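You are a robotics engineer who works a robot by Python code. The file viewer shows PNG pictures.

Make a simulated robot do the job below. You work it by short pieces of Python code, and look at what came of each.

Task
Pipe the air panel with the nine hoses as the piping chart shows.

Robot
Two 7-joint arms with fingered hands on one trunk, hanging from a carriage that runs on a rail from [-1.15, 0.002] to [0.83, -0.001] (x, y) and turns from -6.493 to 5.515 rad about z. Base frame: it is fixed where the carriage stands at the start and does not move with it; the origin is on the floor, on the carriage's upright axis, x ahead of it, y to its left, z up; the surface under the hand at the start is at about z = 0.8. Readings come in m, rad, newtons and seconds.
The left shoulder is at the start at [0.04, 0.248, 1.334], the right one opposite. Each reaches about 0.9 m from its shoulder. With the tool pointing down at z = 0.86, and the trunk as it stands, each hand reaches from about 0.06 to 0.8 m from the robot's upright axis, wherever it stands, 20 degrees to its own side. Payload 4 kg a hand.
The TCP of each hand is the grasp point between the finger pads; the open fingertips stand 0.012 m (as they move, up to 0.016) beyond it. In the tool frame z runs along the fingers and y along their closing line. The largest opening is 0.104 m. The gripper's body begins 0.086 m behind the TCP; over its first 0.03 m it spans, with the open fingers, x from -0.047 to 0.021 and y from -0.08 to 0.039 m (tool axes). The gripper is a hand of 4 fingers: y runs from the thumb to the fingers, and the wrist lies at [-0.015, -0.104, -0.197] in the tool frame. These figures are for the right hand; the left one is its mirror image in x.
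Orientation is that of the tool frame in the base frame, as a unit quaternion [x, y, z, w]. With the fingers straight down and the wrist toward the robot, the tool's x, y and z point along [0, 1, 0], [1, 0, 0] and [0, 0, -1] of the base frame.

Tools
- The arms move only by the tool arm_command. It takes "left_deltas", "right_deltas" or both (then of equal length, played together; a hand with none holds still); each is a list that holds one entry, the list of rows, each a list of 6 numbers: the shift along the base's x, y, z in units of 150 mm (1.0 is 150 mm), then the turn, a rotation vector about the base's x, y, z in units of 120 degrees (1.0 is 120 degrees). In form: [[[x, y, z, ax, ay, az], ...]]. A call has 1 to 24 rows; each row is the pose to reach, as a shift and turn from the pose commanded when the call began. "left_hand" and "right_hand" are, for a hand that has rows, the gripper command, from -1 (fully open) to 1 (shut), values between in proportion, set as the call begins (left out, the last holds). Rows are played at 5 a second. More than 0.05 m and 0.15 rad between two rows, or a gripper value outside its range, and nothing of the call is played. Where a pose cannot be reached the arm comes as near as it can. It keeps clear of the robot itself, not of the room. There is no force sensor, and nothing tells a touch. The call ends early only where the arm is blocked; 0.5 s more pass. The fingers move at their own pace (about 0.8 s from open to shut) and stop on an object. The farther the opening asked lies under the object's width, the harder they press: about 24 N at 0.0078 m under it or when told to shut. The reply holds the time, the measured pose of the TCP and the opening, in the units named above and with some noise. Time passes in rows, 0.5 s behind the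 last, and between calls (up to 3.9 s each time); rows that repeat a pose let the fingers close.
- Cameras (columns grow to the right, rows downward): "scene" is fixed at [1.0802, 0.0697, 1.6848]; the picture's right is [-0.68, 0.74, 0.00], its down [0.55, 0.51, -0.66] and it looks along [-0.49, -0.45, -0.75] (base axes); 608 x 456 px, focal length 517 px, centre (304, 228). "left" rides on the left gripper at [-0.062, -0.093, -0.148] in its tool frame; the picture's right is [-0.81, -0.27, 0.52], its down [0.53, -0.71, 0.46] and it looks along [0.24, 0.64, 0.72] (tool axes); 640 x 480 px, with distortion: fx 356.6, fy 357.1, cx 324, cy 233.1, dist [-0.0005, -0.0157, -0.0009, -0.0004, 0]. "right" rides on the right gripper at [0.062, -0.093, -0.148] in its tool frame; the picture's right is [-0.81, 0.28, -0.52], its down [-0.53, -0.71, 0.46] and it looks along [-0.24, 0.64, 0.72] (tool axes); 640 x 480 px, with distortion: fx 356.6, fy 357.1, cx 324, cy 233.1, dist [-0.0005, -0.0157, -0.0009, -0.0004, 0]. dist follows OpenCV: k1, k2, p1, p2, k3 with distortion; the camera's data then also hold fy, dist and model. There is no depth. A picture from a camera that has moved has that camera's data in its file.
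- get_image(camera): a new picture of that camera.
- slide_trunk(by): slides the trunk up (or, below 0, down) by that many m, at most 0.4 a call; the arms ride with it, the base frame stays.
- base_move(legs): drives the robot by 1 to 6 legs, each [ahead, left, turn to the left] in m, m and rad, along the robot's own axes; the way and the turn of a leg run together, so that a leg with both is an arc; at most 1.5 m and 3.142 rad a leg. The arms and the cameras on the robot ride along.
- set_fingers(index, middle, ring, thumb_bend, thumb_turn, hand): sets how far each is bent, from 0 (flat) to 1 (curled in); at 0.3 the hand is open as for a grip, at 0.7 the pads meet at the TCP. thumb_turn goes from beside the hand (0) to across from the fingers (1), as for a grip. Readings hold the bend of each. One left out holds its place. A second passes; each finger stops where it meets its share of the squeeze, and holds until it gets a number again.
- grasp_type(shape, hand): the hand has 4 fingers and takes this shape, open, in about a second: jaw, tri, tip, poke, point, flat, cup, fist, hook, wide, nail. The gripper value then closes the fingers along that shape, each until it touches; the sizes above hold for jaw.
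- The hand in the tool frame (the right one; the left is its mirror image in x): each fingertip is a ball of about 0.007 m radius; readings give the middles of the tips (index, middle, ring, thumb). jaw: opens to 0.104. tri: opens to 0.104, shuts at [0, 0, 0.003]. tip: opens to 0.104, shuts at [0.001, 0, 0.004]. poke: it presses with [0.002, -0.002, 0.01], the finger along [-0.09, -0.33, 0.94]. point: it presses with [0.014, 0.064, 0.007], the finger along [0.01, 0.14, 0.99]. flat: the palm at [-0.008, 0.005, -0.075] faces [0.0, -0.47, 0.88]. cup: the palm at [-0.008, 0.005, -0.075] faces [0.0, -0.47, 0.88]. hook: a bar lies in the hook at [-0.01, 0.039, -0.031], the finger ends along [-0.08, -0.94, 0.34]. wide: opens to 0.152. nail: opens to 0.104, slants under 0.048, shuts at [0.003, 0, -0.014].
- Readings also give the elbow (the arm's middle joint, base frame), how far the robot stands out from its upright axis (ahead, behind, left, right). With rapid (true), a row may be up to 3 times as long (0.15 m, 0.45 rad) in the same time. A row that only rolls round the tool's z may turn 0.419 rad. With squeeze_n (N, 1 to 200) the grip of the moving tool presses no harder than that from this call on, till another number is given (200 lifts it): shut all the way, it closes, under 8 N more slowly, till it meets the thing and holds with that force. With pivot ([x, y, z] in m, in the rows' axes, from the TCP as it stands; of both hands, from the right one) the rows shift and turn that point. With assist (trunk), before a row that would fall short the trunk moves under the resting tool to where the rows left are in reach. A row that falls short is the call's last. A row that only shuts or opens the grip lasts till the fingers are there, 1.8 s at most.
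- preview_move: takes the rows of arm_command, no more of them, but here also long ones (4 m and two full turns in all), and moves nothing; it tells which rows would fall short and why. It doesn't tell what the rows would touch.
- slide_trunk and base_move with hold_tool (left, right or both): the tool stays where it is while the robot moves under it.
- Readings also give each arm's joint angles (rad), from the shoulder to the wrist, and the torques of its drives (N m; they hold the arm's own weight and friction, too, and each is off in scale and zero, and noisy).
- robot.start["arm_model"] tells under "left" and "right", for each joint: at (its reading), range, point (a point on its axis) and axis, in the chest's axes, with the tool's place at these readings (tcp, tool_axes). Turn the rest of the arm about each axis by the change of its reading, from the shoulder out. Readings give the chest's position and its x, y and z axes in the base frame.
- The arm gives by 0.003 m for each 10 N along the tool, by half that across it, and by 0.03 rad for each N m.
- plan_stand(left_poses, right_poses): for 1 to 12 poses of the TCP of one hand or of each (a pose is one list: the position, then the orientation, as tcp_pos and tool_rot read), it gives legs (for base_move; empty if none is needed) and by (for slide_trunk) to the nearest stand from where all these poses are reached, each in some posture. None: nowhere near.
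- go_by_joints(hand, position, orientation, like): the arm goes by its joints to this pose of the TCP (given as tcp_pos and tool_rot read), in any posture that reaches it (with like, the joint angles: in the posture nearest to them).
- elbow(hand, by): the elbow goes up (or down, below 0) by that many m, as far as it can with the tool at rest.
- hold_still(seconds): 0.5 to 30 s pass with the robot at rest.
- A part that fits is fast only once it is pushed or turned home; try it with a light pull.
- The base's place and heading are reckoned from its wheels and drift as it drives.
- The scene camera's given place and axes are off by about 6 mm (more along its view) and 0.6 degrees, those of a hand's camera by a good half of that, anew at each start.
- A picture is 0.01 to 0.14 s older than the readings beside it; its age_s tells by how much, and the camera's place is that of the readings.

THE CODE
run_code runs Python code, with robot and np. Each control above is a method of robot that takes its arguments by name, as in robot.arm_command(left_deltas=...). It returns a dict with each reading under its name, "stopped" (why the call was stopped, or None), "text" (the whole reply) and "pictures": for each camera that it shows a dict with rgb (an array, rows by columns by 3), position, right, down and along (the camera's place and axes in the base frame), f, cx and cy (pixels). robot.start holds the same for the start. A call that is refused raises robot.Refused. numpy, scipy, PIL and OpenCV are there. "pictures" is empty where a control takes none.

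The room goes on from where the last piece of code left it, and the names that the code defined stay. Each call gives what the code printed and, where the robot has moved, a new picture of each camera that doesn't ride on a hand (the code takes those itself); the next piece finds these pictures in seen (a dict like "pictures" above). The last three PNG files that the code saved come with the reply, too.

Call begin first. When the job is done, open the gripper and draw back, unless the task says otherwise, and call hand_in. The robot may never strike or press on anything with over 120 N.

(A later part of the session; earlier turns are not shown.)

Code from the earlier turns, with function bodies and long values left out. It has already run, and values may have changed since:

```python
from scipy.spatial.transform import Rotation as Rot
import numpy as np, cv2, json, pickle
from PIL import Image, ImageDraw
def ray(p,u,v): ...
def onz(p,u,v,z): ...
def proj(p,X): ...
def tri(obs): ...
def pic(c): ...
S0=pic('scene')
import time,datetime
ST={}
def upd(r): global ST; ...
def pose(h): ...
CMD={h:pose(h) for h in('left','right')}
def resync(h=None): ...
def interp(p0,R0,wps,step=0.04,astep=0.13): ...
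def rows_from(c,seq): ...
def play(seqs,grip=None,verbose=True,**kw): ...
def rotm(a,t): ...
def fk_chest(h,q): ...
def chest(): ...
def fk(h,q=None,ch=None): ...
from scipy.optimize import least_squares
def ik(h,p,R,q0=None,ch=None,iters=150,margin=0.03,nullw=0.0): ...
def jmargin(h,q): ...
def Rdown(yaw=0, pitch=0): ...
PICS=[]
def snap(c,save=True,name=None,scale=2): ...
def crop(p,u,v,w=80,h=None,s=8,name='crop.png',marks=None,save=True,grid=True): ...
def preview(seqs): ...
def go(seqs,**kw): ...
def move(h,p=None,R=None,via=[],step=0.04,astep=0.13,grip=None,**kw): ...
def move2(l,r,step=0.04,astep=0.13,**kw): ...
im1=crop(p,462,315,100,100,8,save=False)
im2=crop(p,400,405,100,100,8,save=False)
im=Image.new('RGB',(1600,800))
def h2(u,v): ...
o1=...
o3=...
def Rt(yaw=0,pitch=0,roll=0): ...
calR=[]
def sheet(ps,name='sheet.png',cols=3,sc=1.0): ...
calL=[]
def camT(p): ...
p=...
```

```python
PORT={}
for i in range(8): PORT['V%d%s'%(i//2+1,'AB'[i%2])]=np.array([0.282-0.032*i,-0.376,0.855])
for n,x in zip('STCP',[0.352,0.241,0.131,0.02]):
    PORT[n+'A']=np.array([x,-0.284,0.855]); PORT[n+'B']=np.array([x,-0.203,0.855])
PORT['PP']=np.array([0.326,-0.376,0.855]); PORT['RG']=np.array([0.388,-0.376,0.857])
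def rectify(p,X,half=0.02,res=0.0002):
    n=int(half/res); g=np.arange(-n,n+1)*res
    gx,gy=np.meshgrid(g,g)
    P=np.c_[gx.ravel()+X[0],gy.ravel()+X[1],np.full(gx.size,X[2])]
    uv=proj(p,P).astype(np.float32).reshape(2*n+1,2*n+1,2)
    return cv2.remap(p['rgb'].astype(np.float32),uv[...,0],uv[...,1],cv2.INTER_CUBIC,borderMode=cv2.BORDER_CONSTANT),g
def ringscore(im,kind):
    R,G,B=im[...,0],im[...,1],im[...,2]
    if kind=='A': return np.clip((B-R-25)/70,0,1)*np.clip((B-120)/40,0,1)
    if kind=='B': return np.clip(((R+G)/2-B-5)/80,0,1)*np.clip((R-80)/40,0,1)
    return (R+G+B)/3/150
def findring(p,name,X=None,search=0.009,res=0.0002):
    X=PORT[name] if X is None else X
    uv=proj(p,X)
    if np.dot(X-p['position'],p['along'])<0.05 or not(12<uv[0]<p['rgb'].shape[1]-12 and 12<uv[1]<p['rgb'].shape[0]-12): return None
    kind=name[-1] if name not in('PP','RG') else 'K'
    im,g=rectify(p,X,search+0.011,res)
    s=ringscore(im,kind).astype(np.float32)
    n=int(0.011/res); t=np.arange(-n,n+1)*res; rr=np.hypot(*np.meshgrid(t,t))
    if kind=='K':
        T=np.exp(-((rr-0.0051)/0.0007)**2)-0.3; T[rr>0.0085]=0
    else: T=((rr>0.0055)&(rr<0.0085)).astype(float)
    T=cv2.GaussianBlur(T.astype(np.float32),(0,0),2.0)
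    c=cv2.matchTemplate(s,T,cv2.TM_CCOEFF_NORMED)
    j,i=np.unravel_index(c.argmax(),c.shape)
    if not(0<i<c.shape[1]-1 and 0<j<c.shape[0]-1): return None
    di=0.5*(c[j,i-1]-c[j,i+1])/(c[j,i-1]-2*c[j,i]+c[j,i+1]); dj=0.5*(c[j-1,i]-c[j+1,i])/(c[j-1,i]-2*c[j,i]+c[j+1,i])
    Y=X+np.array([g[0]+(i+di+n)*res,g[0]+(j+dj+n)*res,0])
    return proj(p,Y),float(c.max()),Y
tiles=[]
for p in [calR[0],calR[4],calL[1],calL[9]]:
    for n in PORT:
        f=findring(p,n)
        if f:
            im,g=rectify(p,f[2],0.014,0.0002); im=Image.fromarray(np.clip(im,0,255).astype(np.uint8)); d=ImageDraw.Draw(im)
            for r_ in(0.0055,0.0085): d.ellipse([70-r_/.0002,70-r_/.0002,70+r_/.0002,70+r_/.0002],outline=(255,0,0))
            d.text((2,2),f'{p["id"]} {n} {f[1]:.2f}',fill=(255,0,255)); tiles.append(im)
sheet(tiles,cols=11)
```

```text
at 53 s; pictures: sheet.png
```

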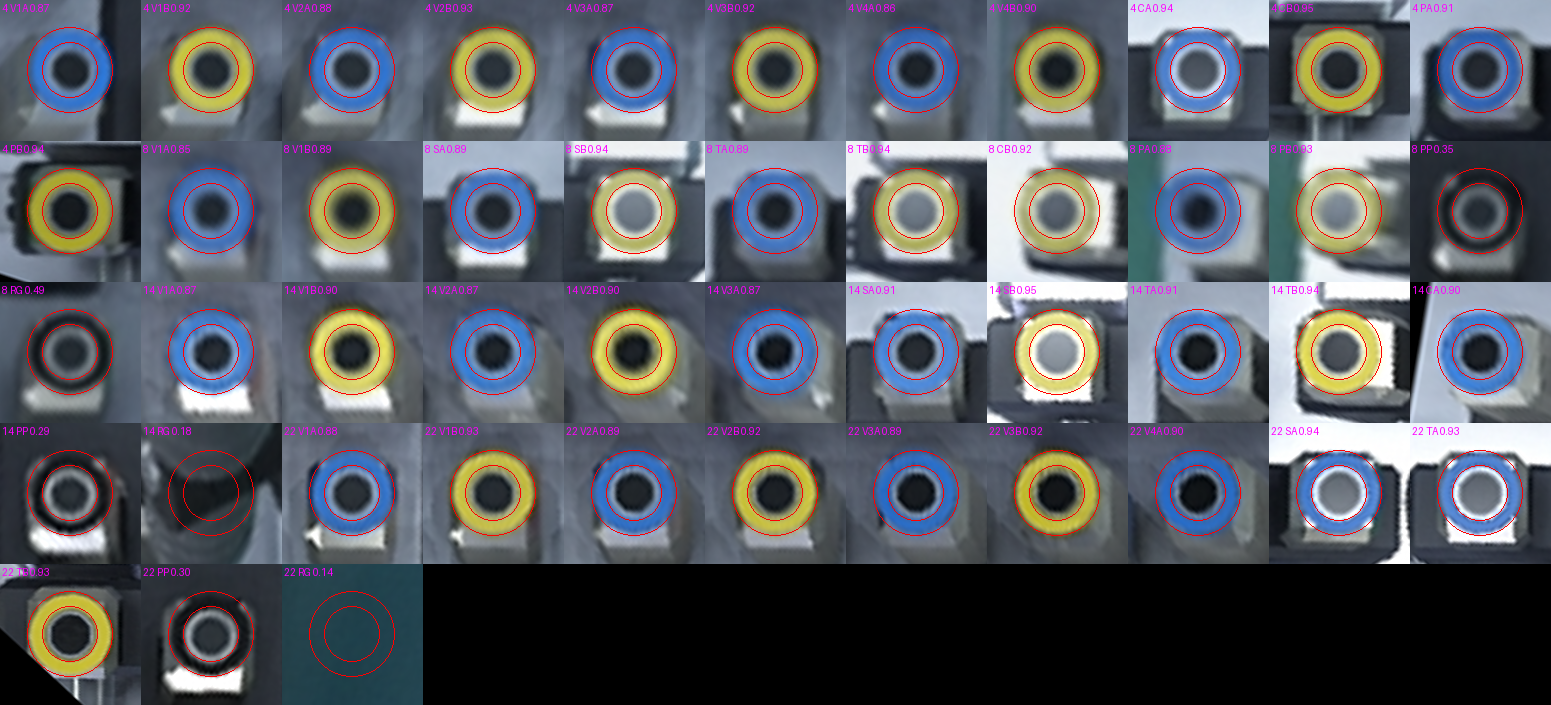

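```python
_old=findring
def findring(p,name,X=None,search=0.009,res=0.0002):
    X=PORT[name] if X is None else X
    uv=proj(p,X)
    if np.dot(X-p['position'],p['along'])<0.05 or not(12<uv[0]<p['rgb'].shape[1]-12 and 12<uv[1]<p['rgb'].shape[0]-12): return None
    kind=name[-1] if name not in('PP','RG') else 'K'
    im,g=rectify(p,X,search+0.011,res)
    s=ringscore(im,kind).astype(np.float32)
    if kind=='K':
        s=np.log(np.clip(s,0.08,0.9)); n=int(0.0075/res)
    else: n=int(0.011/res)
    t=np.arange(-n,n+1)*res; rr=np.hypot(*np.meshgrid(t,t))
    if kind=='K':
        T=np.exp(-((rr-0.0046)/0.0009)**2); m=rr<0.0075; T[rr<0.0036]+=0.15; T=(T-T[m].mean())*m
        c=cv2.matchTemplate(s,T.astype(np.float32),cv2.TM_CCORR)/np.sum(T*T)
    else:
        T=((rr>0.0052)&(rr<0.0085)).astype(float)
        T=cv2.GaussianBlur(T.astype(np.float32),(0,0),2.0)
        c=cv2.matchTemplate(s,T,cv2.TM_CCOEFF_NORMED)
    j,i=np.unravel_index(c.argmax(),c.shape)
    if not(0<i<c.shape[1]-1 and 0<j<c.shape[0]-1): return None
    di=0.5*(c[j,i-1]-c[j,i+1])/(c[j,i-1]-2*c[j,i]+c[j,i+1]); dj=0.5*(c[j-1,i]-c[j+1,i])/(c[j-1,i]-2*c[j,i]+c[j+1,i])
    Y=X+np.array([g[0]+(i+di+n)*res,g[0]+(j+dj+n)*res,0])
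    return proj(p,Y),float(c.max()),Y
def withpose(p,c,R):
    q=dict(p); M=R.as_matrix(); q['position']=c; q['right'],q['down'],q['along']=M.T; return q
cal=calR+calL+[PICS[1],PICS[3],PICS[0]]
names=list(PORT)
obs=[]
for i,p in enumerate(cal):
    for n in names:
        f=findring(p,n)
        if f and f[1]>(0.6 if n in('PP','RG') else 0.78): obs.append((i,names.index(n),f[0]))
print(len(obs),{n:sum(o[1]==k for o in obs) for k,n in enumerate(names)})
cams=[camT(p) for p in cal]
def unpack(x):
    off={'left':x[:6],'right':x[6:12]}; P=x[12:12+54].reshape(18,3); d=x[66:].reshape(-1,6)
    return off,P,d
def corr(p,cR,o,d=np.zeros(6)):
    c,R=cR
    R1=Rot.from_rotvec(d[3:])*R
    return withpose(p,c+d[:3]+R1.apply(o[:3]),R1*Rot.from_rotvec(o[3:]))
byimg=[[o for o in obs if o[0]==i] for i in range(len(cal))]
def res(x):
    off,P,d=unpack(x); r=[]
    for i,p in enumerate(cal):
        if not byimg[i]: continue
        q=corr(p,cams[i],off[p['cam']],d[i])
        r.append(((np.atleast_2d(proj(q,P[[o[1] for o in byimg[i]]]))-np.array([o[2] for o in byimg[i]]))/0.25).ravel())
    r.append((d/np.array([.0006]*3+[.0017]*3)).ravel())
    r.append(x[:12]/np.array(([.004]*3+[.007]*3)*2))
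    return np.concatenate(r)
x0=np.r_[np.zeros(12),np.array([PORT[n] for n in names]).ravel(),np.zeros(6*len(cal))]
sol=least_squares(res,x0,loss='soft_l1',f_scale=2,x_scale=0.001,max_nfev=30)
off,P,d=unpack(sol.x); r=res(sol.x)
print('rms px',np.sqrt(np.mean(r[:2*len(obs)]**2))*.25,'max',np.abs(r[:2*len(obs)]).max()*.25)
print(off); print('pose noise',d.std(0)*1000)
cov=np.linalg.inv(sol.jac.T@sol.jac); print('sd',np.sqrt(np.diag(cov))[:15]*1000)
for n,X in zip(names,P): print(n,X*1000)
```

```text
253 {'V1A': 18, 'V1B': 18, 'V2A': 15, 'V2B': 15, 'V3A': 15, 'V3B': 16, 'V4A': 13, 'V4B': 11, 'SA': 13, 'SB': 10, 'TA': 16, 'TB': 15, 'CA': 17, 'CB': 13, 'PA': 13, 'PB': 9, 'PP': 16, 'RG': 10}
rms px 0.07129054725395027 max 0.32941265641289874
{'left': array([ 0.0011, -0.0011,  0.0013, -0.0051,  0.0036, -0.0005]), 'right': array([-0.0027,  0.0029, -0.0009, -0.0016, -0.0021, -0.0005])}
pose noise [0.401  0.4057 0.4123 1.0221 0.8192 0.7645]
sd [0.8099 0.8838 0.8174 1.4246 1.375  1.3154 0.8143 0.8874 0.8178 1.3929 1.4024 1.3347 0.4383 0.6289 1.1338]
V1A [ 284.2858 -373.2506  854.2566]
V1B [ 252.3288 -373.552   854.2011]
V2A [ 219.3662 -373.9062  854.2459]
V2B [ 187.4077 -374.2728  854.133 ]
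V3A [ 154.4427 -374.6513  854.1034]
V3B [ 122.4519 -375.0105  854.0239]
V4A [  89.4189 -375.3984  853.9719]
V4B [  57.487  -375.8111  853.8346]
SA [ 350.1655 -277.6203  856.4996]
SB [ 349.2835 -197.6274  856.3006]
TA [ 240.289  -278.7952  856.3026]
TB [ 239.3943 -198.8187  856.1879]
CA [ 130.38   -279.9391  856.2559]
CB [ 129.5028 -199.9647  855.9974]
PA [  20.4248 -281.1524  856.0865]
PB [  19.5188 -201.177   855.8646]
PP [ 321.2745 -372.8284  854.3632]
RG [ 383.1812 -372.1525  858.3782]
at 53 s; pictures: none, as the robot has not moved
```

```python
CAMOFF={k:v.copy() for k,v in off.items()}
for n,X in zip(names,P): PORT[n]=X.copy()
# nominal camera in tool frame (mean of readings), then corrected
CT={}
for h,L in(('right',calR),('left',calL)):
    ts=[];Rs=[]
    for p in L:
        c,Rc=camT(p); t,q=p['tcp'][h]; R=Rot.from_quat(q); ts.append(R.inv().apply(c-t)); Rs.append((R.inv()*Rc).as_quat())
    t=np.mean(ts,0); R=Rot.from_quat(Rs).mean(); print(h,t,R.as_matrix().T)
    CT[h]=(t+R.apply(CAMOFF[h][:3]),R*Rot.from_rotvec(CAMOFF[h][3:]))
    print(CT[h][0])
def fix(p):
    if p['cam']=='scene': return p
    return corr(p,camT(p),CAMOFF[p['cam']])
def lookpose(h,campos,target,pix=None,roll=0):
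    if pix is None: pix=(170,240) if h=='right' else (478,240)
    dc=np.array([(pix[0]-324)/356.6,(pix[1]-233.1)/357.1,1]); dc/=np.linalg.norm(dc)
    dt=CT[h][1].apply(dc)
    dw=np.array(target)-np.array(campos); dw=dw/np.linalg.norm(dw)
    # tool -y (thumb side) preferably down / toward robot
    ref=np.array([0,0.5,-1.0]) if abs(dw[2])<0.9 else np.array([0,1,0.])
    R=Rot.align_vectors([dw,ref],[dt,[0,-1,0]],weights=[1e4,1])[0]
    R=Rot.from_rotvec(dw*np.radians(roll))*R
    return np.array(campos)-R.apply(CT[h][0]),R
for roll in range(-90,91,15):
    p,R=lookpose('right',[0.19,-0.36,1.09],[0.45,-0.36,1.08],roll=roll)
    q,e=ik('right',p,R); print(roll,p,round(e,4),q,jmargin('right',q).min().round(2), round((R*CMD['right'][1].inv()).magnitude(),2))
```

```text
right [ 0.0623 -0.0913 -0.1475] [[-0.8107  0.2748 -0.517 ]
 [-0.5322 -0.7138  0.4553]
 [-0.2439  0.6442  0.7249]]
[ 0.0632 -0.0947 -0.1454]
left [-0.0623 -0.0924 -0.1474] [[-0.8107 -0.2747  0.517 ]
 [ 0.5323 -0.7135  0.4556]
 [ 0.2438  0.6445  0.7247]]
[-0.0635 -0.0911 -0.1464]
-90 [ 0.3594 -0.3776  1.1613] 0.0 [ 1.0414  0.8052 -1.9254  1.7399 -2.817  -0.8477  2.5071] 0.05 2.61
-75 [ 0.3592 -0.3972  1.1541] 0.0 [ 0.9845  0.7831 -1.8382  1.6652 -2.8323 -0.87    2.8045] 0.03 2.42
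-60 [ 0.3587 -0.4142  1.1421] 0.0 [ 1.0676  0.7196 -1.9554  1.5795 -2.666  -0.9238  2.972 ] 0.03 2.24
-45 [ 0.3581 -0.4275  1.1261] 0.0 [ 1.3531  0.4901 -2.4428  1.4879 -2.155  -1.1464  2.972 ] 0.03 2.06
-30 [ 0.3574 -0.4362  1.1072] 0.0 [ 0.1289  0.2967 -0.4511  1.3954 -1.0214  1.1573  1.2073] 0.7 1.9
-15 [ 0.3566 -0.4397  1.0867] 0.0 [ 0.3752  0.5218 -0.9453  1.3079 -0.4738  0.9381  1.1615] 0.92 1.76
0 [ 0.3558 -0.4378  1.066 ] 0.0 [ 0.6578  0.5848 -1.4512  1.2318  0.0755  0.8828  1.082 ] 0.99 1.64
15 [ 0.355  -0.4306  1.0464] 0.0 [ 0.5252  0.5364 -1.2622  1.1735 -0.146   0.8739  1.4329] 0.94 1.54
30 [ 0.3544 -0.4186  1.0295] 0.2216 [-1.1219  2.5356  0.2353  2.0863  1.4106  0.756   0.8348] 0.03 1.48
45 [ 0.3539 -0.4025  1.0162] 0.2294 [-1.1219  2.5356  0.2174  2.1077  1.4272  0.7103  1.0524] 0.03 1.45
60 [ 0.3535 -0.3836  1.0075] 0.2339 [-1.1219  2.5356  0.2     2.1325  1.4302  0.6673  1.2787] 0.03 1.46
75 [ 0.3534 -0.3631  1.0039] 0.2348 [-1.1219  2.5356  0.184   2.1592  1.4173  0.6288  1.5175] 0.03 1.5
90 [ 0.3535 -0.3424  1.0058] 0.0 [ 0.44    0.6027 -1.395   1.2688 -0.2142  0.7066  2.6525] 0.35 1.59
at 53 s; pictures: none, as the robot has not moved
```

```python
move('left',[0.47,-0.36,1.05],Rt(0,0,0))
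p,R=lookpose('right',[0.19,-0.36,1.09],[0.45,-0.36,1.08],roll=-15)
move('right',p,R)
def grip(h,v,n=1,**kw):
    return play({h:[CMD[h]]*n},grip={h:v},verbose=False,**kw)
ims=[]
for sh in ['tip','tri','jaw','nail']:
    upd(robot.grasp_type(shape=sh,hand='left'))
    for v in (0.3,0.72,1.0):
        grip('left',v); print(sh,v,ST['left_opening'],ST['left_bend'],ST['left_fingertips'])
        if v==0.72:
            ims.append(crop(snap('right',save=False),160,230,280,240,3,save=False))
sheet(ims,cols=2)
```

```text
left [ 0.469  -0.3588  1.0481] err [-0.001   0.0012 -0.0019] aerr [ 0.008 -0.002  0.004] open 0.104 q [0.335, 0.81, -1.215, 2.203, -0.042, -1.353, 1.335]
right [ 0.3543 -0.4375  1.0876] err [-0.0023  0.0022  0.0009] aerr [ 0.0019 -0.0017  0.0015] open 0.1038 q [0.326, 0.497, -0.857, 1.318, -0.571, 0.96, 1.218]
tip 0.3 0.036 [0.55, 0.93, 0.95, 0.56, 1.0] [[0.0002, 0.025, 0.0046], [0.0082, -0.004, -0.0465], [0.0249, -0.007, -0.0555], [0.0, -0.0259, 0.0027]]
tip 0.72 0.013 [0.65, 0.93, 0.95, 0.64, 1.0] [[-0.0004, 0.0131, 0.0035], [0.0089, -0.003, -0.0478], [0.0249, -0.007, -0.0555], [-0.0001, -0.014, 0.0031]]
pic 23 right
tip 1.0 0.0 [0.7, 0.94, 0.96, 0.7, 1.0] [[-0.0023, 0.0037, 0.0042], [0.0087, -0.0037, -0.0482], [0.0246, -0.007, -0.0567], [-0.0004, -0.0057, 0.0029]]
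tri 0.3 0.0335 [0.56, 0.56, 0.95, 0.57, 1.0] [[-0.0081, 0.026, 0.006], [0.009, 0.0243, 0.005], [0.0249, -0.0073, -0.0555], [-0.0002, -0.0259, 0.0024]]
tri 0.72 0.0125 [0.64, 0.65, 0.95, 0.65, 1.0] [[-0.0085, 0.0135, 0.0036], [0.0089, 0.0147, 0.0046], [0.0249, -0.0073, -0.0555], [-0.0001, -0.0144, 0.0024]]
pic 24 right
tri 1.0 0.0002 [0.7, 0.71, 0.97, 0.7, 1.0] [[-0.0081, 0.0008, 0.0047], [0.0101, 0.0024, 0.0038], [0.025, -0.0066, -0.0583], [0.0012, -0.0034, 0.0029]]
jaw 0.3 0.0376 [0.57, 0.56, 0.55, 0.55, 1.0] [[-0.0056, 0.0241, 0.0036], [0.0106, 0.0263, 0.0041], [0.0276, 0.0258, 0.0002], [0.0003, -0.0251, 0.0026]]
jaw 0.72 0.0134 [0.65, 0.65, 0.64, 0.65, 1.0] [[-0.005, 0.0139, 0.0039], [0.0115, 0.014, 0.0047], [0.0277, 0.0152, 0.0002], [-0.0001, -0.0145, 0.003]]
pic 25 right
jaw 1.0 0.0003 [0.7, 0.72, 0.71, 0.7, 1.0] [[-0.008, 0.0029, 0.0036], [0.0112, 0.0024, 0.0032], [0.0288, 0.0038, 0.0002], [-0.0005, -0.0018, 0.0019]]
nail 0.3 0.036 [0.67, 0.93, 0.95, 0.47, 1.0] [[-0.0016, 0.0246, -0.0144], [0.0095, -0.0039, -0.0467], [0.0248, -0.0067, -0.0562], [-0.0013, -0.027, -0.0144]]
nail 0.72 0.0135 [0.73, 0.93, 0.95, 0.5, 1.0] [[-0.0023, 0.0137, -0.013], [0.0088, -0.0039, -0.0487], [0.025, -0.007, -0.0553], [-0.0029, -0.0151, -0.0146]]
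pic 26 right
nail 1.0 0.0 [0.77, 0.96, 0.98, 1.0, 1.0] [[-0.0054, 0.0027, -0.0153], [0.0086, -0.0035, -0.0517], [0.0254, -0.0073, -0.0591], [-0.0017, -0.0071, -0.0165]]
at 80 s; pictures: scene, sheet.png
```

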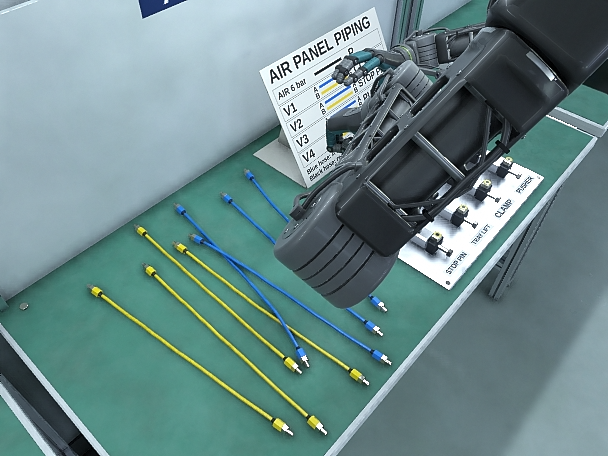

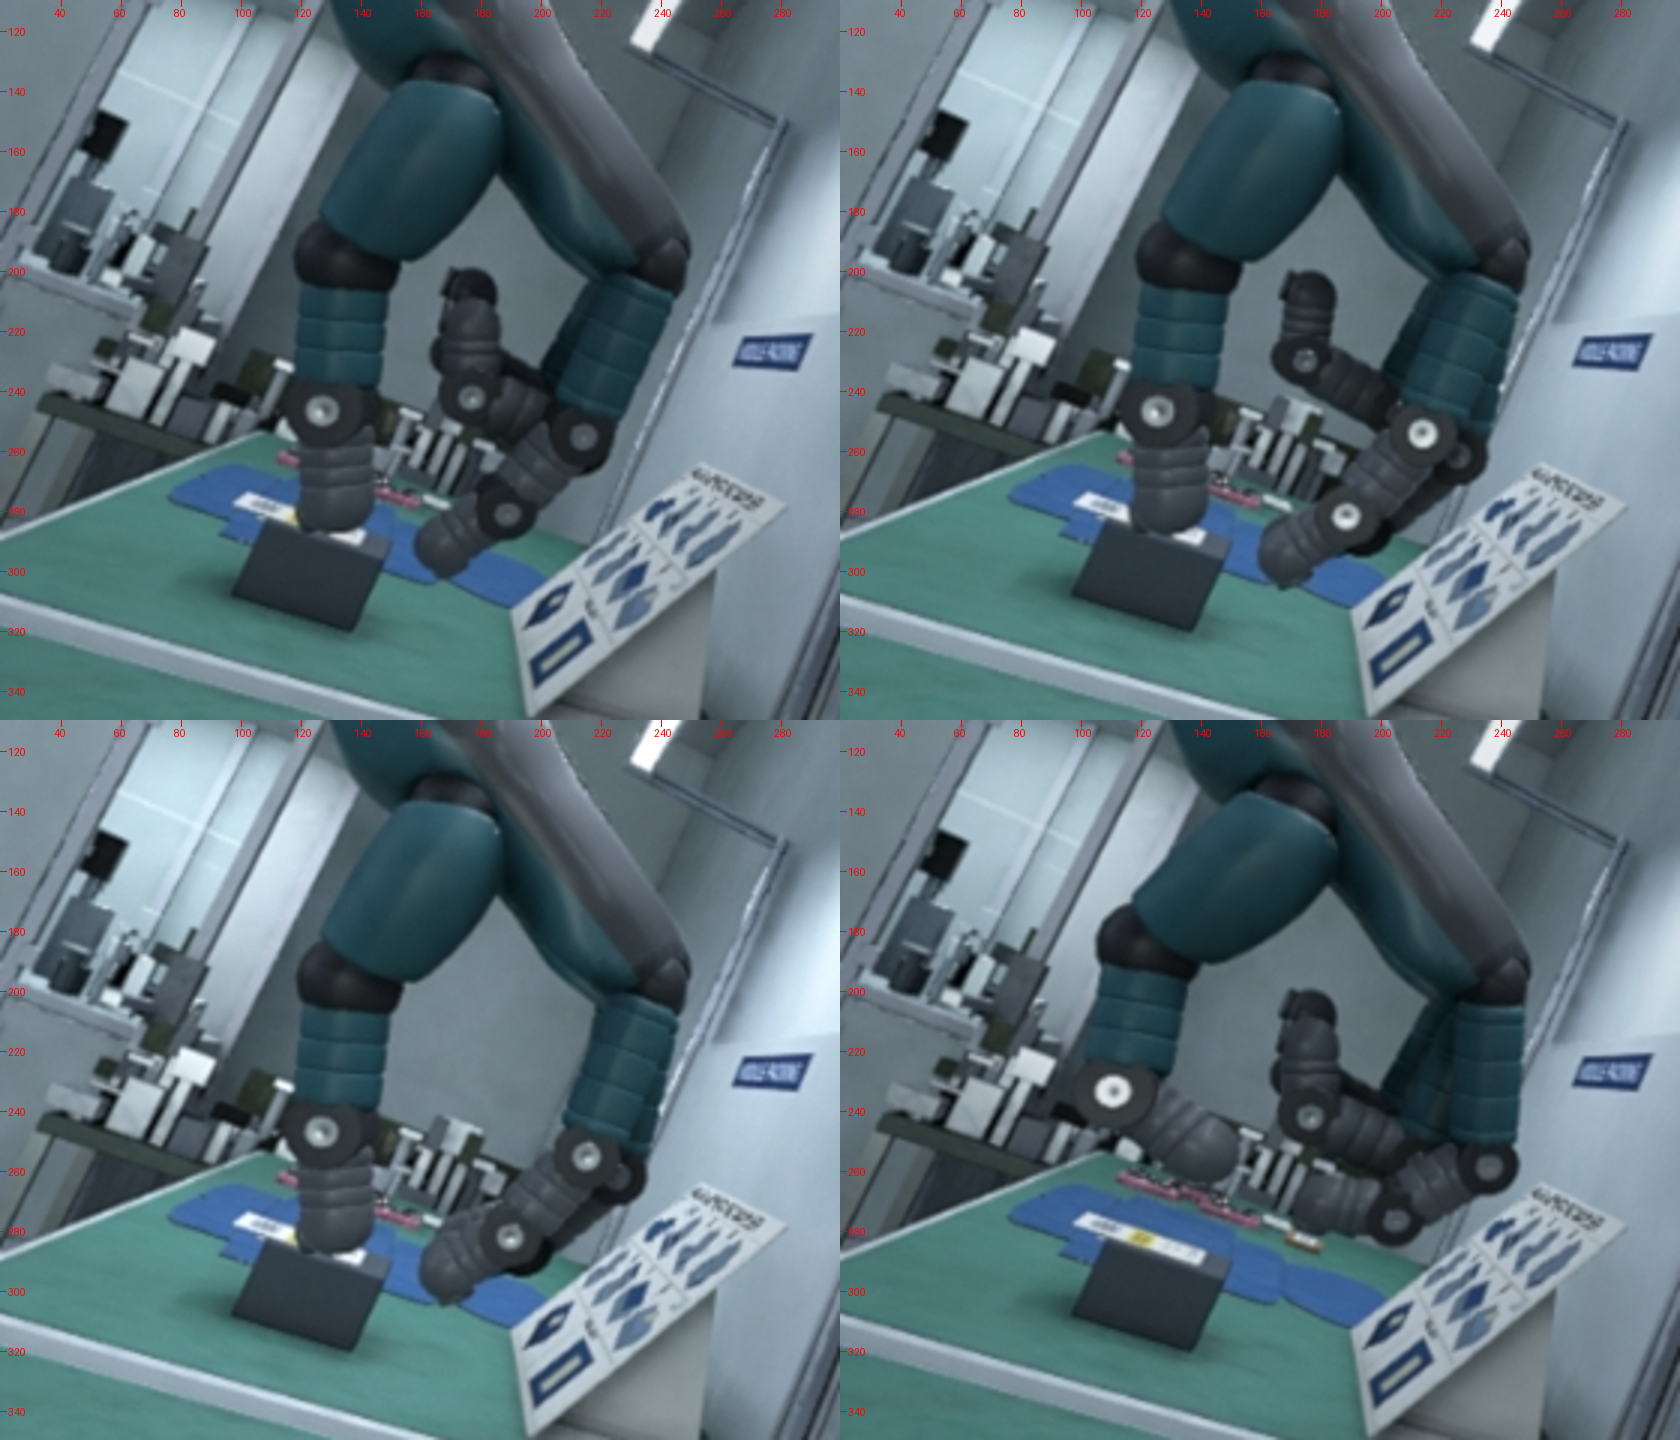

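```python
upd(robot.grasp_type(shape='tip',hand='left')); upd(robot.grasp_type(shape='tip',hand='right'))
move('right',[0.0,-0.35,1.08],Rt(0,10,0))
grip('left',0.3)
tgt=np.array([0.549,-0.2,0.808])
pl=[]
def bestlook(h,campos,target,pix=None,rolls=range(-180,180,15),minz=0.86,show=False):
    best=None
    for roll in rolls:
        p,R=lookpose(h,campos,target,pix,roll)
        if p[2]<minz: continue
        q,e=ik(h,p,R,iters=60)
        if e>1e-3: continue
        c=(R*CMD[h][1].inv()).magnitude()+0.3*np.abs(q-ST[h+'_joint angles']).sum()+3*max(0,0.3-jmargin(h,q).min())
        if best is None or c<best[0]: best=(c,p,R,roll,q)
    if show: print(best)
    return best[1],best[2]
move('left',[0.58,-0.3,0.98],Rt(0,10,0))
for d in ([0,0.03,0.2],[0.14,0.0,0.15],[-0.12,0.04,0.17],[0.0,0.14,0.16]):
    try:
        p,R=bestlook('left',tgt+d,tgt,pix=(500,300),minz=0.85); move('left',p,R,verbose=False)
    except Exception as e: print(e); continue
    pl.append(fix(snap('left',save=False)))
sheet([crop(p,*proj(p,tgt),110,110,7,save=False) for p in pl],cols=2)
```

```text
right [-0.0021 -0.3485  1.0796] err [-0.0021  0.0015 -0.0004] aerr [ 0.0057 -0.0018 -0.0022] open 0.1018 q [0.988, 1.543, -1.735, 2.255, 0.522, -0.782, 1.196]
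left [ 0.5781 -0.3007  0.9794] err [-0.0019 -0.0007 -0.0006] aerr [0.0017 0.002  0.0002] open 0.0364 q [0.22, 1.108, -1.216, 2.152, 0.082, -1.026, 1.37]
pic 27 left
pic 28 left
pic 29 left
pic 30 left
at 99 s; pictures: scene, sheet.png
```

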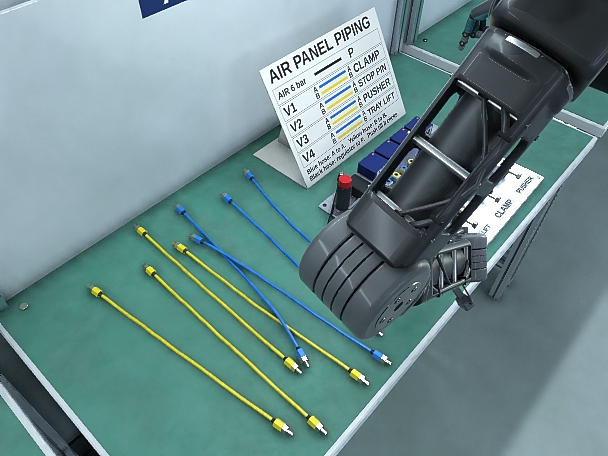

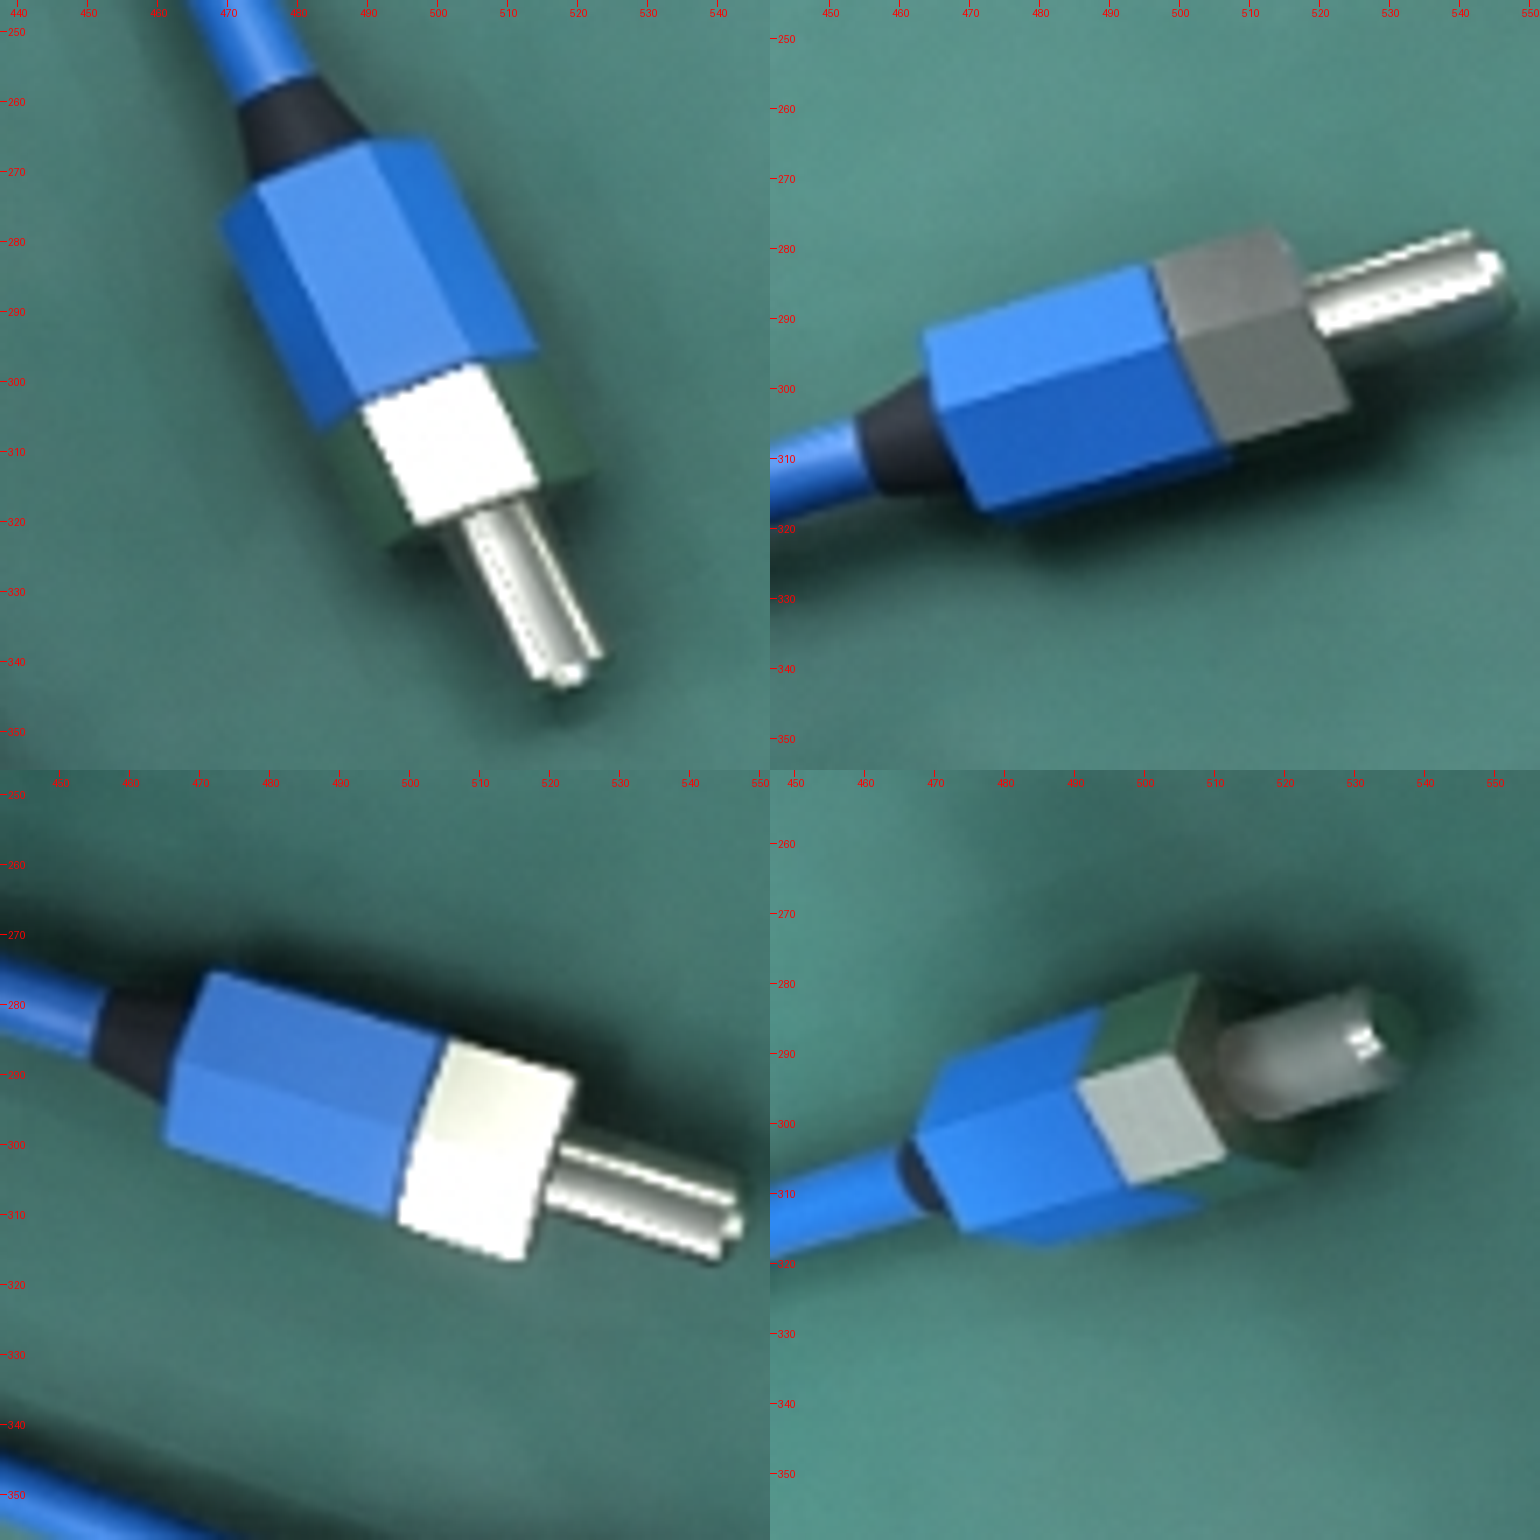

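```python
def cp(i,X,Y):
    p=pl[i]; u,v=proj(p,tgt); u0=int(round(u-55)); v0=int(round(v-55))
    return (p,u0+(X-770*(i%2))/7-.5,v0+(Y-770*(i//2))/7-.5)
C={'topRear+':[cp(0,258,183),cp(1,938,410),cp(2,163,1141),cp(3,965,1232)],
'topRear-':[cp(0,367,140),cp(1,924,331),cp(2,176,1066),cp(3,916,1137)],
'topMid+':[cp(0,360,402),cp(1,1180,340),cp(2,397,1222),cp(3,1128,1186)],
'topMid-':[cp(0,470,362),cp(1,1150,262),cp(3,1076,1085)],
'topFront+':[cp(0,420,526),cp(1,1305,305),cp(2,522,1262),cp(3,1227,1157)],
'topFront-':[cp(0,540,485),cp(1,1272,228),cp(3,1172,1052)],
'sideRear+':[cp(0,220,219),cp(1,981,511),cp(3,1048,1246)],
'sideRear-':[cp(0,430,138),cp(2,210,970),cp(3,946,1064)],
'sideFront+':[cp(0,385,548),cp(1,1352,408),cp(3,1312,1165)],
'sideFront-':[cp(0,597,470),cp(2,577,1080),cp(3,1198,974)],
'tip':[cp(0,577,692),cp(1,1512,268),cp(2,748,1216)],
'boot':[cp(0,278,90),cp(1,862,452),cp(2,100,1022)]}
CC={}
for k,o in C.items(): CC[k],e=tri(o); print(k,CC[k]*1000,np.abs(e).max())
n=np.linalg.norm
print('len',n(CC['topRear+']-CC['topFront+']),n(CC['topRear-']-CC['topFront-']),'col',n(CC['topRear+']-CC['topMid+']),'corners',n(CC['sideRear+']-CC['sideRear-']),n(CC['sideFront+']-CC['sideFront-']))
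print('stem',n(CC['tip']-(CC['sideFront+']+CC['sideFront-'])/2),'boot',n(CC['boot']-(CC['sideRear+']+CC['sideRear-'])/2))
F=lambda i:fix(PICS[i])
print('V1 top front right',tri([(F(1),*h2(236,368)),(F(3),*h2(457,238))]))
print('V1 top front left',tri([(F(1),*h2(109,297)),(F(3),*h2(315,146))]))
print('V1 top back right',tri([(F(1),*h2(301,294)),(F(3),*h2(518,160))]))
print('knob',tri([(F(8),889-640,537-480),(F(7),292,588-480),(F(6),1610-1280,66)]))
print('chart TR',tri([(F(1),*h2(1080,117)),(S0,375,8)]), 'chart TL',tri([(F(0),*h2(717,45)),(S0,259.5,70)]),'chart BL',tri([(F(0),*h2(926,413)),(F(1),*h2(122,110))]))
```

```text
topRear+ [ 547.7238 -215.1918  813.5728] 1.8
topRear- [ 539.9857 -213.7723  813.8766] 1.7
topMid+ [ 550.514  -198.3781  813.7188] 2.5
topMid- [ 542.7627 -197.3081  813.6353] 2.6
topFront+ [ 551.8661 -189.8806  813.3704] 2.1
topFront- [ 543.9127 -188.7088  813.0537] 1.9
sideRear+ [ 551.6076 -216.0131  806.3364] 1.8
sideRear- [ 535.8806 -213.6899  806.6529] 1.6
sideFront+ [ 555.0856 -190.4261  805.912 ] 1.9
sideFront- [ 540.1341 -188.493   806.3017] 2.1
tip [ 549.8632 -176.8215  806.1074] 1.9
boot [ 542.7851 -222.1448  806.8338] 1.5
len 0.02564867101838876 0.025382614429527918 col 0.01704421325934942 corners 0.015900863134970182 0.015080988418032173
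stem 0.01283737744661338 boot 0.007363881067402404
V1 top front right (array([ 0.2392, -0.403 ,  0.8744]), [array([-0.3, -0.4]), array([0.3, 0.6])])
V1 top front left (array([ 0.2927, -0.4003,  0.875 ]), [array([-0., -0.]), array([0.1, 0.1])])
V1 top back right (array([ 0.2399, -0.4505,  0.8756]), [array([0., 0.]), array([-0., -0.])])
knob (array([ 0.3841, -0.4262,  0.8929]), [array([ 1.3, -1.1]), array([-1.8, -0.4]), array([0.2, 1.3])])
chart TR (array([-0.029 , -0.6913,  1.058 ]), [array([-4.5,  1.6]), array([ 0.5, -1.7])]) chart TL (array([ 0.3875, -0.6982,  1.0541]), [array([-0.5, -1.4]), array([0.2, 0.7])]) chart BL (array([ 0.3917, -0.5275,  0.8083]), [array([0.2, 0.4]), array([ 0.5, -0.4])])
at 99 s; pictures: none, as the robot has not moved
```

```python
def on_toolplane(p,h,u,v,x=0.0):
    t,q=p['tcp'][h]; R=Rot.from_quat(q); o,d=ray(p,u,v); o=R.inv().apply(o-t); d=R.inv().apply(d)
    return o+d*(x-o[0])/d[0]
p=F(23)
for k,(X,Y) in dict(itip=(440,547),iDIP=(508,512),iPIP=(583,437),iMCP=(662,262),ttip=(338,497),tIP=(323,410),tMCP=(345,258),mtip=(472,325),mDIP=(472,398),palm=(490,170),iDIPedge=(535,525),tIPedge=(290,405),ttipL=(300,492),ttipR=(374,500),itipL=(414,540)).items():
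    print(k,on_toolplane(p,'left',20+X/3-.5,110+Y/3-.5,{'mtip':0.009,'mDIP':0.009}.get(k,-0.003 if k.endswith('IP') else 0))*1000)
a=snap('left')
```

```text
itip [ 0.     11.5276  5.5806]
iDIP [-3.     22.3219 -8.1509]
iPIP [ -3.      31.2393 -31.8176]
iMCP [  0.      31.4123 -81.0227]
ttip [  0.     -13.9104   2.407 ]
tIP [ -3.     -24.7303 -15.4278]
tMCP [  0.     -35.0344 -49.6142]
mtip [  9.      -3.6458 -46.9663]
mDIP [  9.       3.7745 -30.0975]
palm [  0.     -15.2096 -83.2768]
iDIPedge [ 0.     29.849  -7.0618]
tIPedge [  0.     -31.651  -13.5533]
ttipL [  0.     -21.7076   4.1985]
ttipR [ 0.     -6.5214  0.2952]
itipL [0.     5.4393 6.0223]
pic 31 left
at 99 s; pictures: left.png
```

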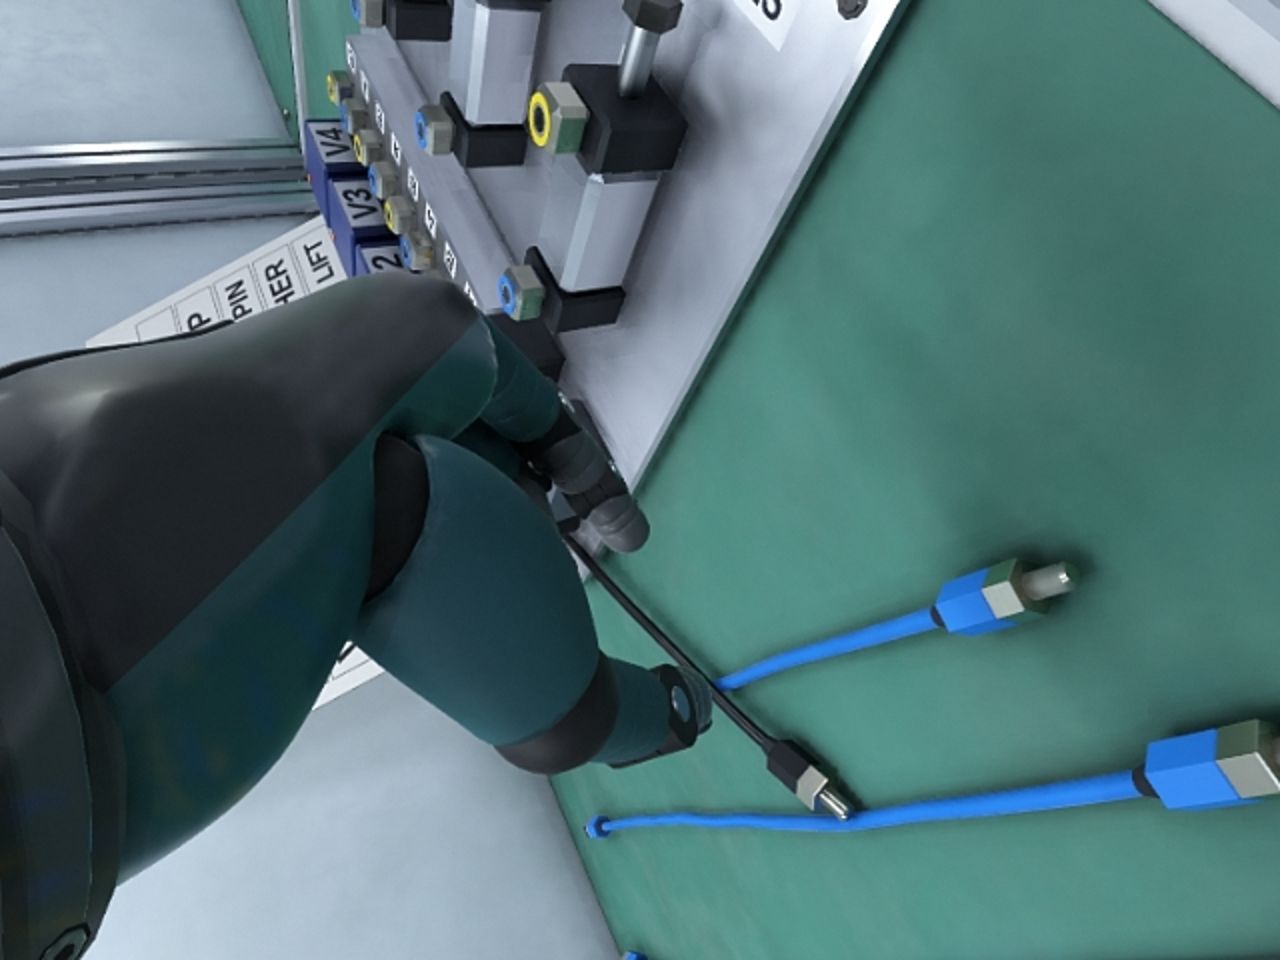

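```python
from scipy.optimize import minimize
from scipy.ndimage import map_coordinates
RH=0.008; ZR=-0.013; ZM=0.004; ZF=0.013; ZT=0.026; ZB=-0.020; RS=0.0034
def unit(v): v=np.array(v,float); return v/np.linalg.norm(v)
def basis(a,ref):
    e1=unit(ref-a*np.dot(ref,a)); return e1,np.cross(a,e1)
def plug_edges(c,a,roll,o,ds=0.0012):
    # returns sample points, tangents, weights; roll measured from the direction to the camera
    e1,e2=basis(a,o-c); segs=[]
    ang=roll+np.arange(6)*np.pi/3
    V=RH*(np.outer(np.cos(ang),e1)+np.outer(np.sin(ang),e2))
    fn=np.outer(np.cos(ang+np.pi/6),e1)+np.outer(np.sin(ang+np.pi/6),e2)
    vis=(fn@(o-c))>RH*0.866+0.002
    ca=np.dot(unit(o-c),a)
    for i in range(6):
        j=(i+1)%6
        if vis[i] or vis[i-1]:
            w=1.0 if vis[i]!=vis[i-1] else 0.6
            segs.append((c+V[i]+a*ZR,c+V[i]+a*ZM,w,14)); segs.append((c+V[i]+a*ZM,c+V[i]+a*ZF,w*.8,7))
        if vis[i]: segs.append((c+V[i]+a*ZM,c+V[j]+a*ZM,1.0,6))
        if vis[i] or ca<-0.1: segs.append((c+V[i]+a*ZR,c+V[j]+a*ZR,1.0,6))
        if vis[i] or ca>0.1: segs.append((c+V[i]+a*ZF,c+V[j]+a*ZF,.8,6))
    for s in(1,-1):
        segs.append((c+s*e2*RS+a*(ZF+.001),c+s*e2*RS+a*(ZT-.0015),0.8,10))
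        segs.append((c+s*e2*0.0048+a*ZR,c+s*e2*0.0034+a*ZB,0.8,6))
    P=[];T=[];W=[]
    for p0,p1,w,n in segs:
        t=(np.arange(n)+.5)/n*0.9+0.05; P.append(p0+np.outer(t,p1-p0)); T.append(np.tile(unit(p1-p0),(n,1))); W.append(np.full(n,w))
    return np.vstack(P),np.vstack(T),np.concatenate(W)
def occl(P,o,caps):
    m=np.ones(len(P),bool)
    D=P-o; L=np.linalg.norm(D,axis=1); D=D/L[:,None]
    for s,r in caps:
        t=D@(s-o); d2=np.sum((s-o)**2)-t*t
        m&=~((d2<r*r)&(t<L+0.002))
    return m
def fitplug(p,c0,a0,spheres=[],search=0.003,asd=10,prior=1.0,nstart=5):
    o=np.array(p['position']); c0=np.array(c0,float); a0=unit(a0)
    v=unit(c0-o); b1=unit(np.cross(v,a0)); b2=np.cross(v,b1); b3=np.cross(a0,b1)
    u0,v0=proj(p,c0); rad=int(0.05*p['f']/np.linalg.norm(c0-o))+6
    x0,y0=int(u0-rad),int(v0-rad)
    im=np.array(Image.fromarray(p['rgb']).crop((x0,y0,x0+2*rad,y0+2*rad))).astype(np.float32)
    im=np.sqrt(im/255+0.02)
    G={}
    for sg in(1.6,0.6):
        b=cv2.GaussianBlur(im,(0,0),sg); b=cv2.resize(b,None,fx=3,fy=3,interpolation=cv2.INTER_CUBIC)
        G[sg]=np.dstack([cv2.Sobel(b,cv2.CV_32F,1,0)/8*3,cv2.Sobel(b,cv2.CV_32F,0,1)/8*3])*(sg+0.6)
    def un(x): return c0+(b1*x[0]+b2*x[1])*1e-3, unit(a0+(b1*x[2]+b3*x[3])*0.05), x[4]*0.15
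    def cost(x,sg):
        c,a,r=un(x); P,T,W=plug_edges(c,a,r,o)
        # self occlusion of stem and boot by the body
        z=(P-c)@a; d=o-P; da=d@a
        with np.errstate(all='ignore'):
            t=np.where(z>ZF+1e-5,(ZF-z)/da,np.where(z<ZR-1e-5,(ZR-z)/da,-1))
        Q=P+d*t[:,None]-c; Q=Q-np.outer(Q@a,a)
        W=W*~((t>0)&(np.linalg.norm(Q,axis=1)<0.0075))
        if spheres: W=W*occl(P,o,spheres)
        uv=proj(p,np.vstack([P,P+T*1e-3])); n=len(P); t=uv[n:]-uv[:n]; ln=np.linalg.norm(t,axis=1); t/=ln[:,None]; W=W*np.minimum(1,ln/(p['f']*1e-3/np.linalg.norm(c0-o))+0.1)
        uv=(uv[:n]-[x0,y0]+.5)*3-.5
        mx,my=uv[:,0].astype(np.float32)[None],uv[:,1].astype(np.float32)[None]
        gx=cv2.remap(G[sg][...,:3],mx,my,cv2.INTER_LINEAR)[0]; gy=cv2.remap(G[sg][...,3:],mx,my,cv2.INTER_LINEAR)[0]
        gn=np.linalg.norm(gx*t[:,1:2]-gy*t[:,0:1],axis=1); gt=np.linalg.norm(gx*t[:,0:1]+gy*t[:,1:2],axis=1)
        g=np.maximum(gn-0.5*gt,0); s=np.sqrt(g+0.01)-0.1
        return -np.sum(W*s)/(W.sum()+30)+prior*0.004*((x[2]*2.86/asd)**2+(x[3]*2.86/asd)**2+(x[0]**2+x[1]**2)/(search*1e3)**2)
    for k in G: G[k]=np.ascontiguousarray(G[k])
    _G={k:(np.ascontiguousarray(g[...,:3]),np.ascontiguousarray(g[...,3:])) for k,g in G.items()}
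    class Gw:
        def __init__(s,t): s.t=t
        def __getitem__(s,i): return s.t[0] if i[1].stop==3 else s.t[1]
    G={k:Gw(t) for k,t in _G.items()}
    gs=np.arange(-search*1e3,search*1e3+.1,1.5)
    cand=[(cost(x,1.6),x) for x in([i,j,k,0,r] for i in gs for j in gs for k in((-asd/2.86,0,asd/2.86) if asd>5 else (0,)) for r in(0,3.49))]
    cand.sort(key=lambda t:t[0]); best=None
    for _,x in cand[:nstart]:
        x=np.array(x,float)
        for sg,st,mf in((1.6,1.0,120),(0.6,0.5,250)):
            r=minimize(cost,x,args=(sg,),method='Nelder-Mead',options=dict(initial_simplex=np.vstack([x,x+np.eye(5)*st]),xatol=0.02,fatol=1e-5,maxfev=mf)); x=r.x
        if best is None or r.fun<best.fun: best=r
    c,a,r=un(best.x)
    return dict(p=p,c=c,a=a,roll=r,score=-best.fun,uc=proj(p,c),ut=proj(p,c+a*ZT),spheres=spheres)
def showfit(f,w=None,size=500):
    p=f['p']; o=np.array(p['position']); P,T,W=plug_edges(f['c'],f['a'],f['roll'],o)
    if f['spheres']: P=P[occl(P,o,f['spheres'])]
    w=w or int(0.075*p['f']/np.linalg.norm(f['c']-o)); s=max(1,size//w)
    im=crop(p,*f['uc'],w,w,s,save=False); d=ImageDraw.Draw(im); u0=int(round(f['uc'][0]-w/2)); v0=int(round(f['uc'][1]-w/2))
    for m in np.atleast_2d(proj(p,P)):
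        x,y=(m[0]-u0+.5)*s,(m[1]-v0+.5)*s; d.rectangle([x-.5,y-.5,x+.5,y+.5],fill=(255,0,0))
    x,y=(f['ut'][0]-u0+.5)*s,(f['ut'][1]-v0+.5)*s; d.line([x-5,y,x+5,y],fill=(255,0,255)); d.line([x,y-5,x,y+5],fill=(255,0,255))
    return im
t0=time.time()
fs=[fitplug(p,[0.548,-0.201,0.807],[0.1,1,0]) for p in pl]
print(time.time()-t0)
for f in fs: print(f['c'],f['a'],f['score'],onz(f['p'],*f['uc'],0.807))
sheet([showfit(f) for f in fs],cols=4)
```

```text
8.63622498512268
[ 0.5466 -0.2028  0.8073] [ 0.1695  0.9835 -0.0631] 0.21954610668918195 [ 0.5466 -0.2029  0.807 ]
[ 0.5466 -0.2012  0.8083] [ 0.1458  0.9882 -0.0469] 0.22145888915646103 [ 0.5454 -0.2012  0.807 ]
[ 0.5463 -0.202   0.8061] [ 0.1557  0.9876 -0.0198] 0.30766936204951273 [ 0.5457 -0.2018  0.807 ]
[ 0.545  -0.2014  0.8074] [ 0.1609  0.9869 -0.0122] 0.21052134582616527 [ 0.545  -0.2018  0.807 ]
at 99 s; pictures: sheet.png
```

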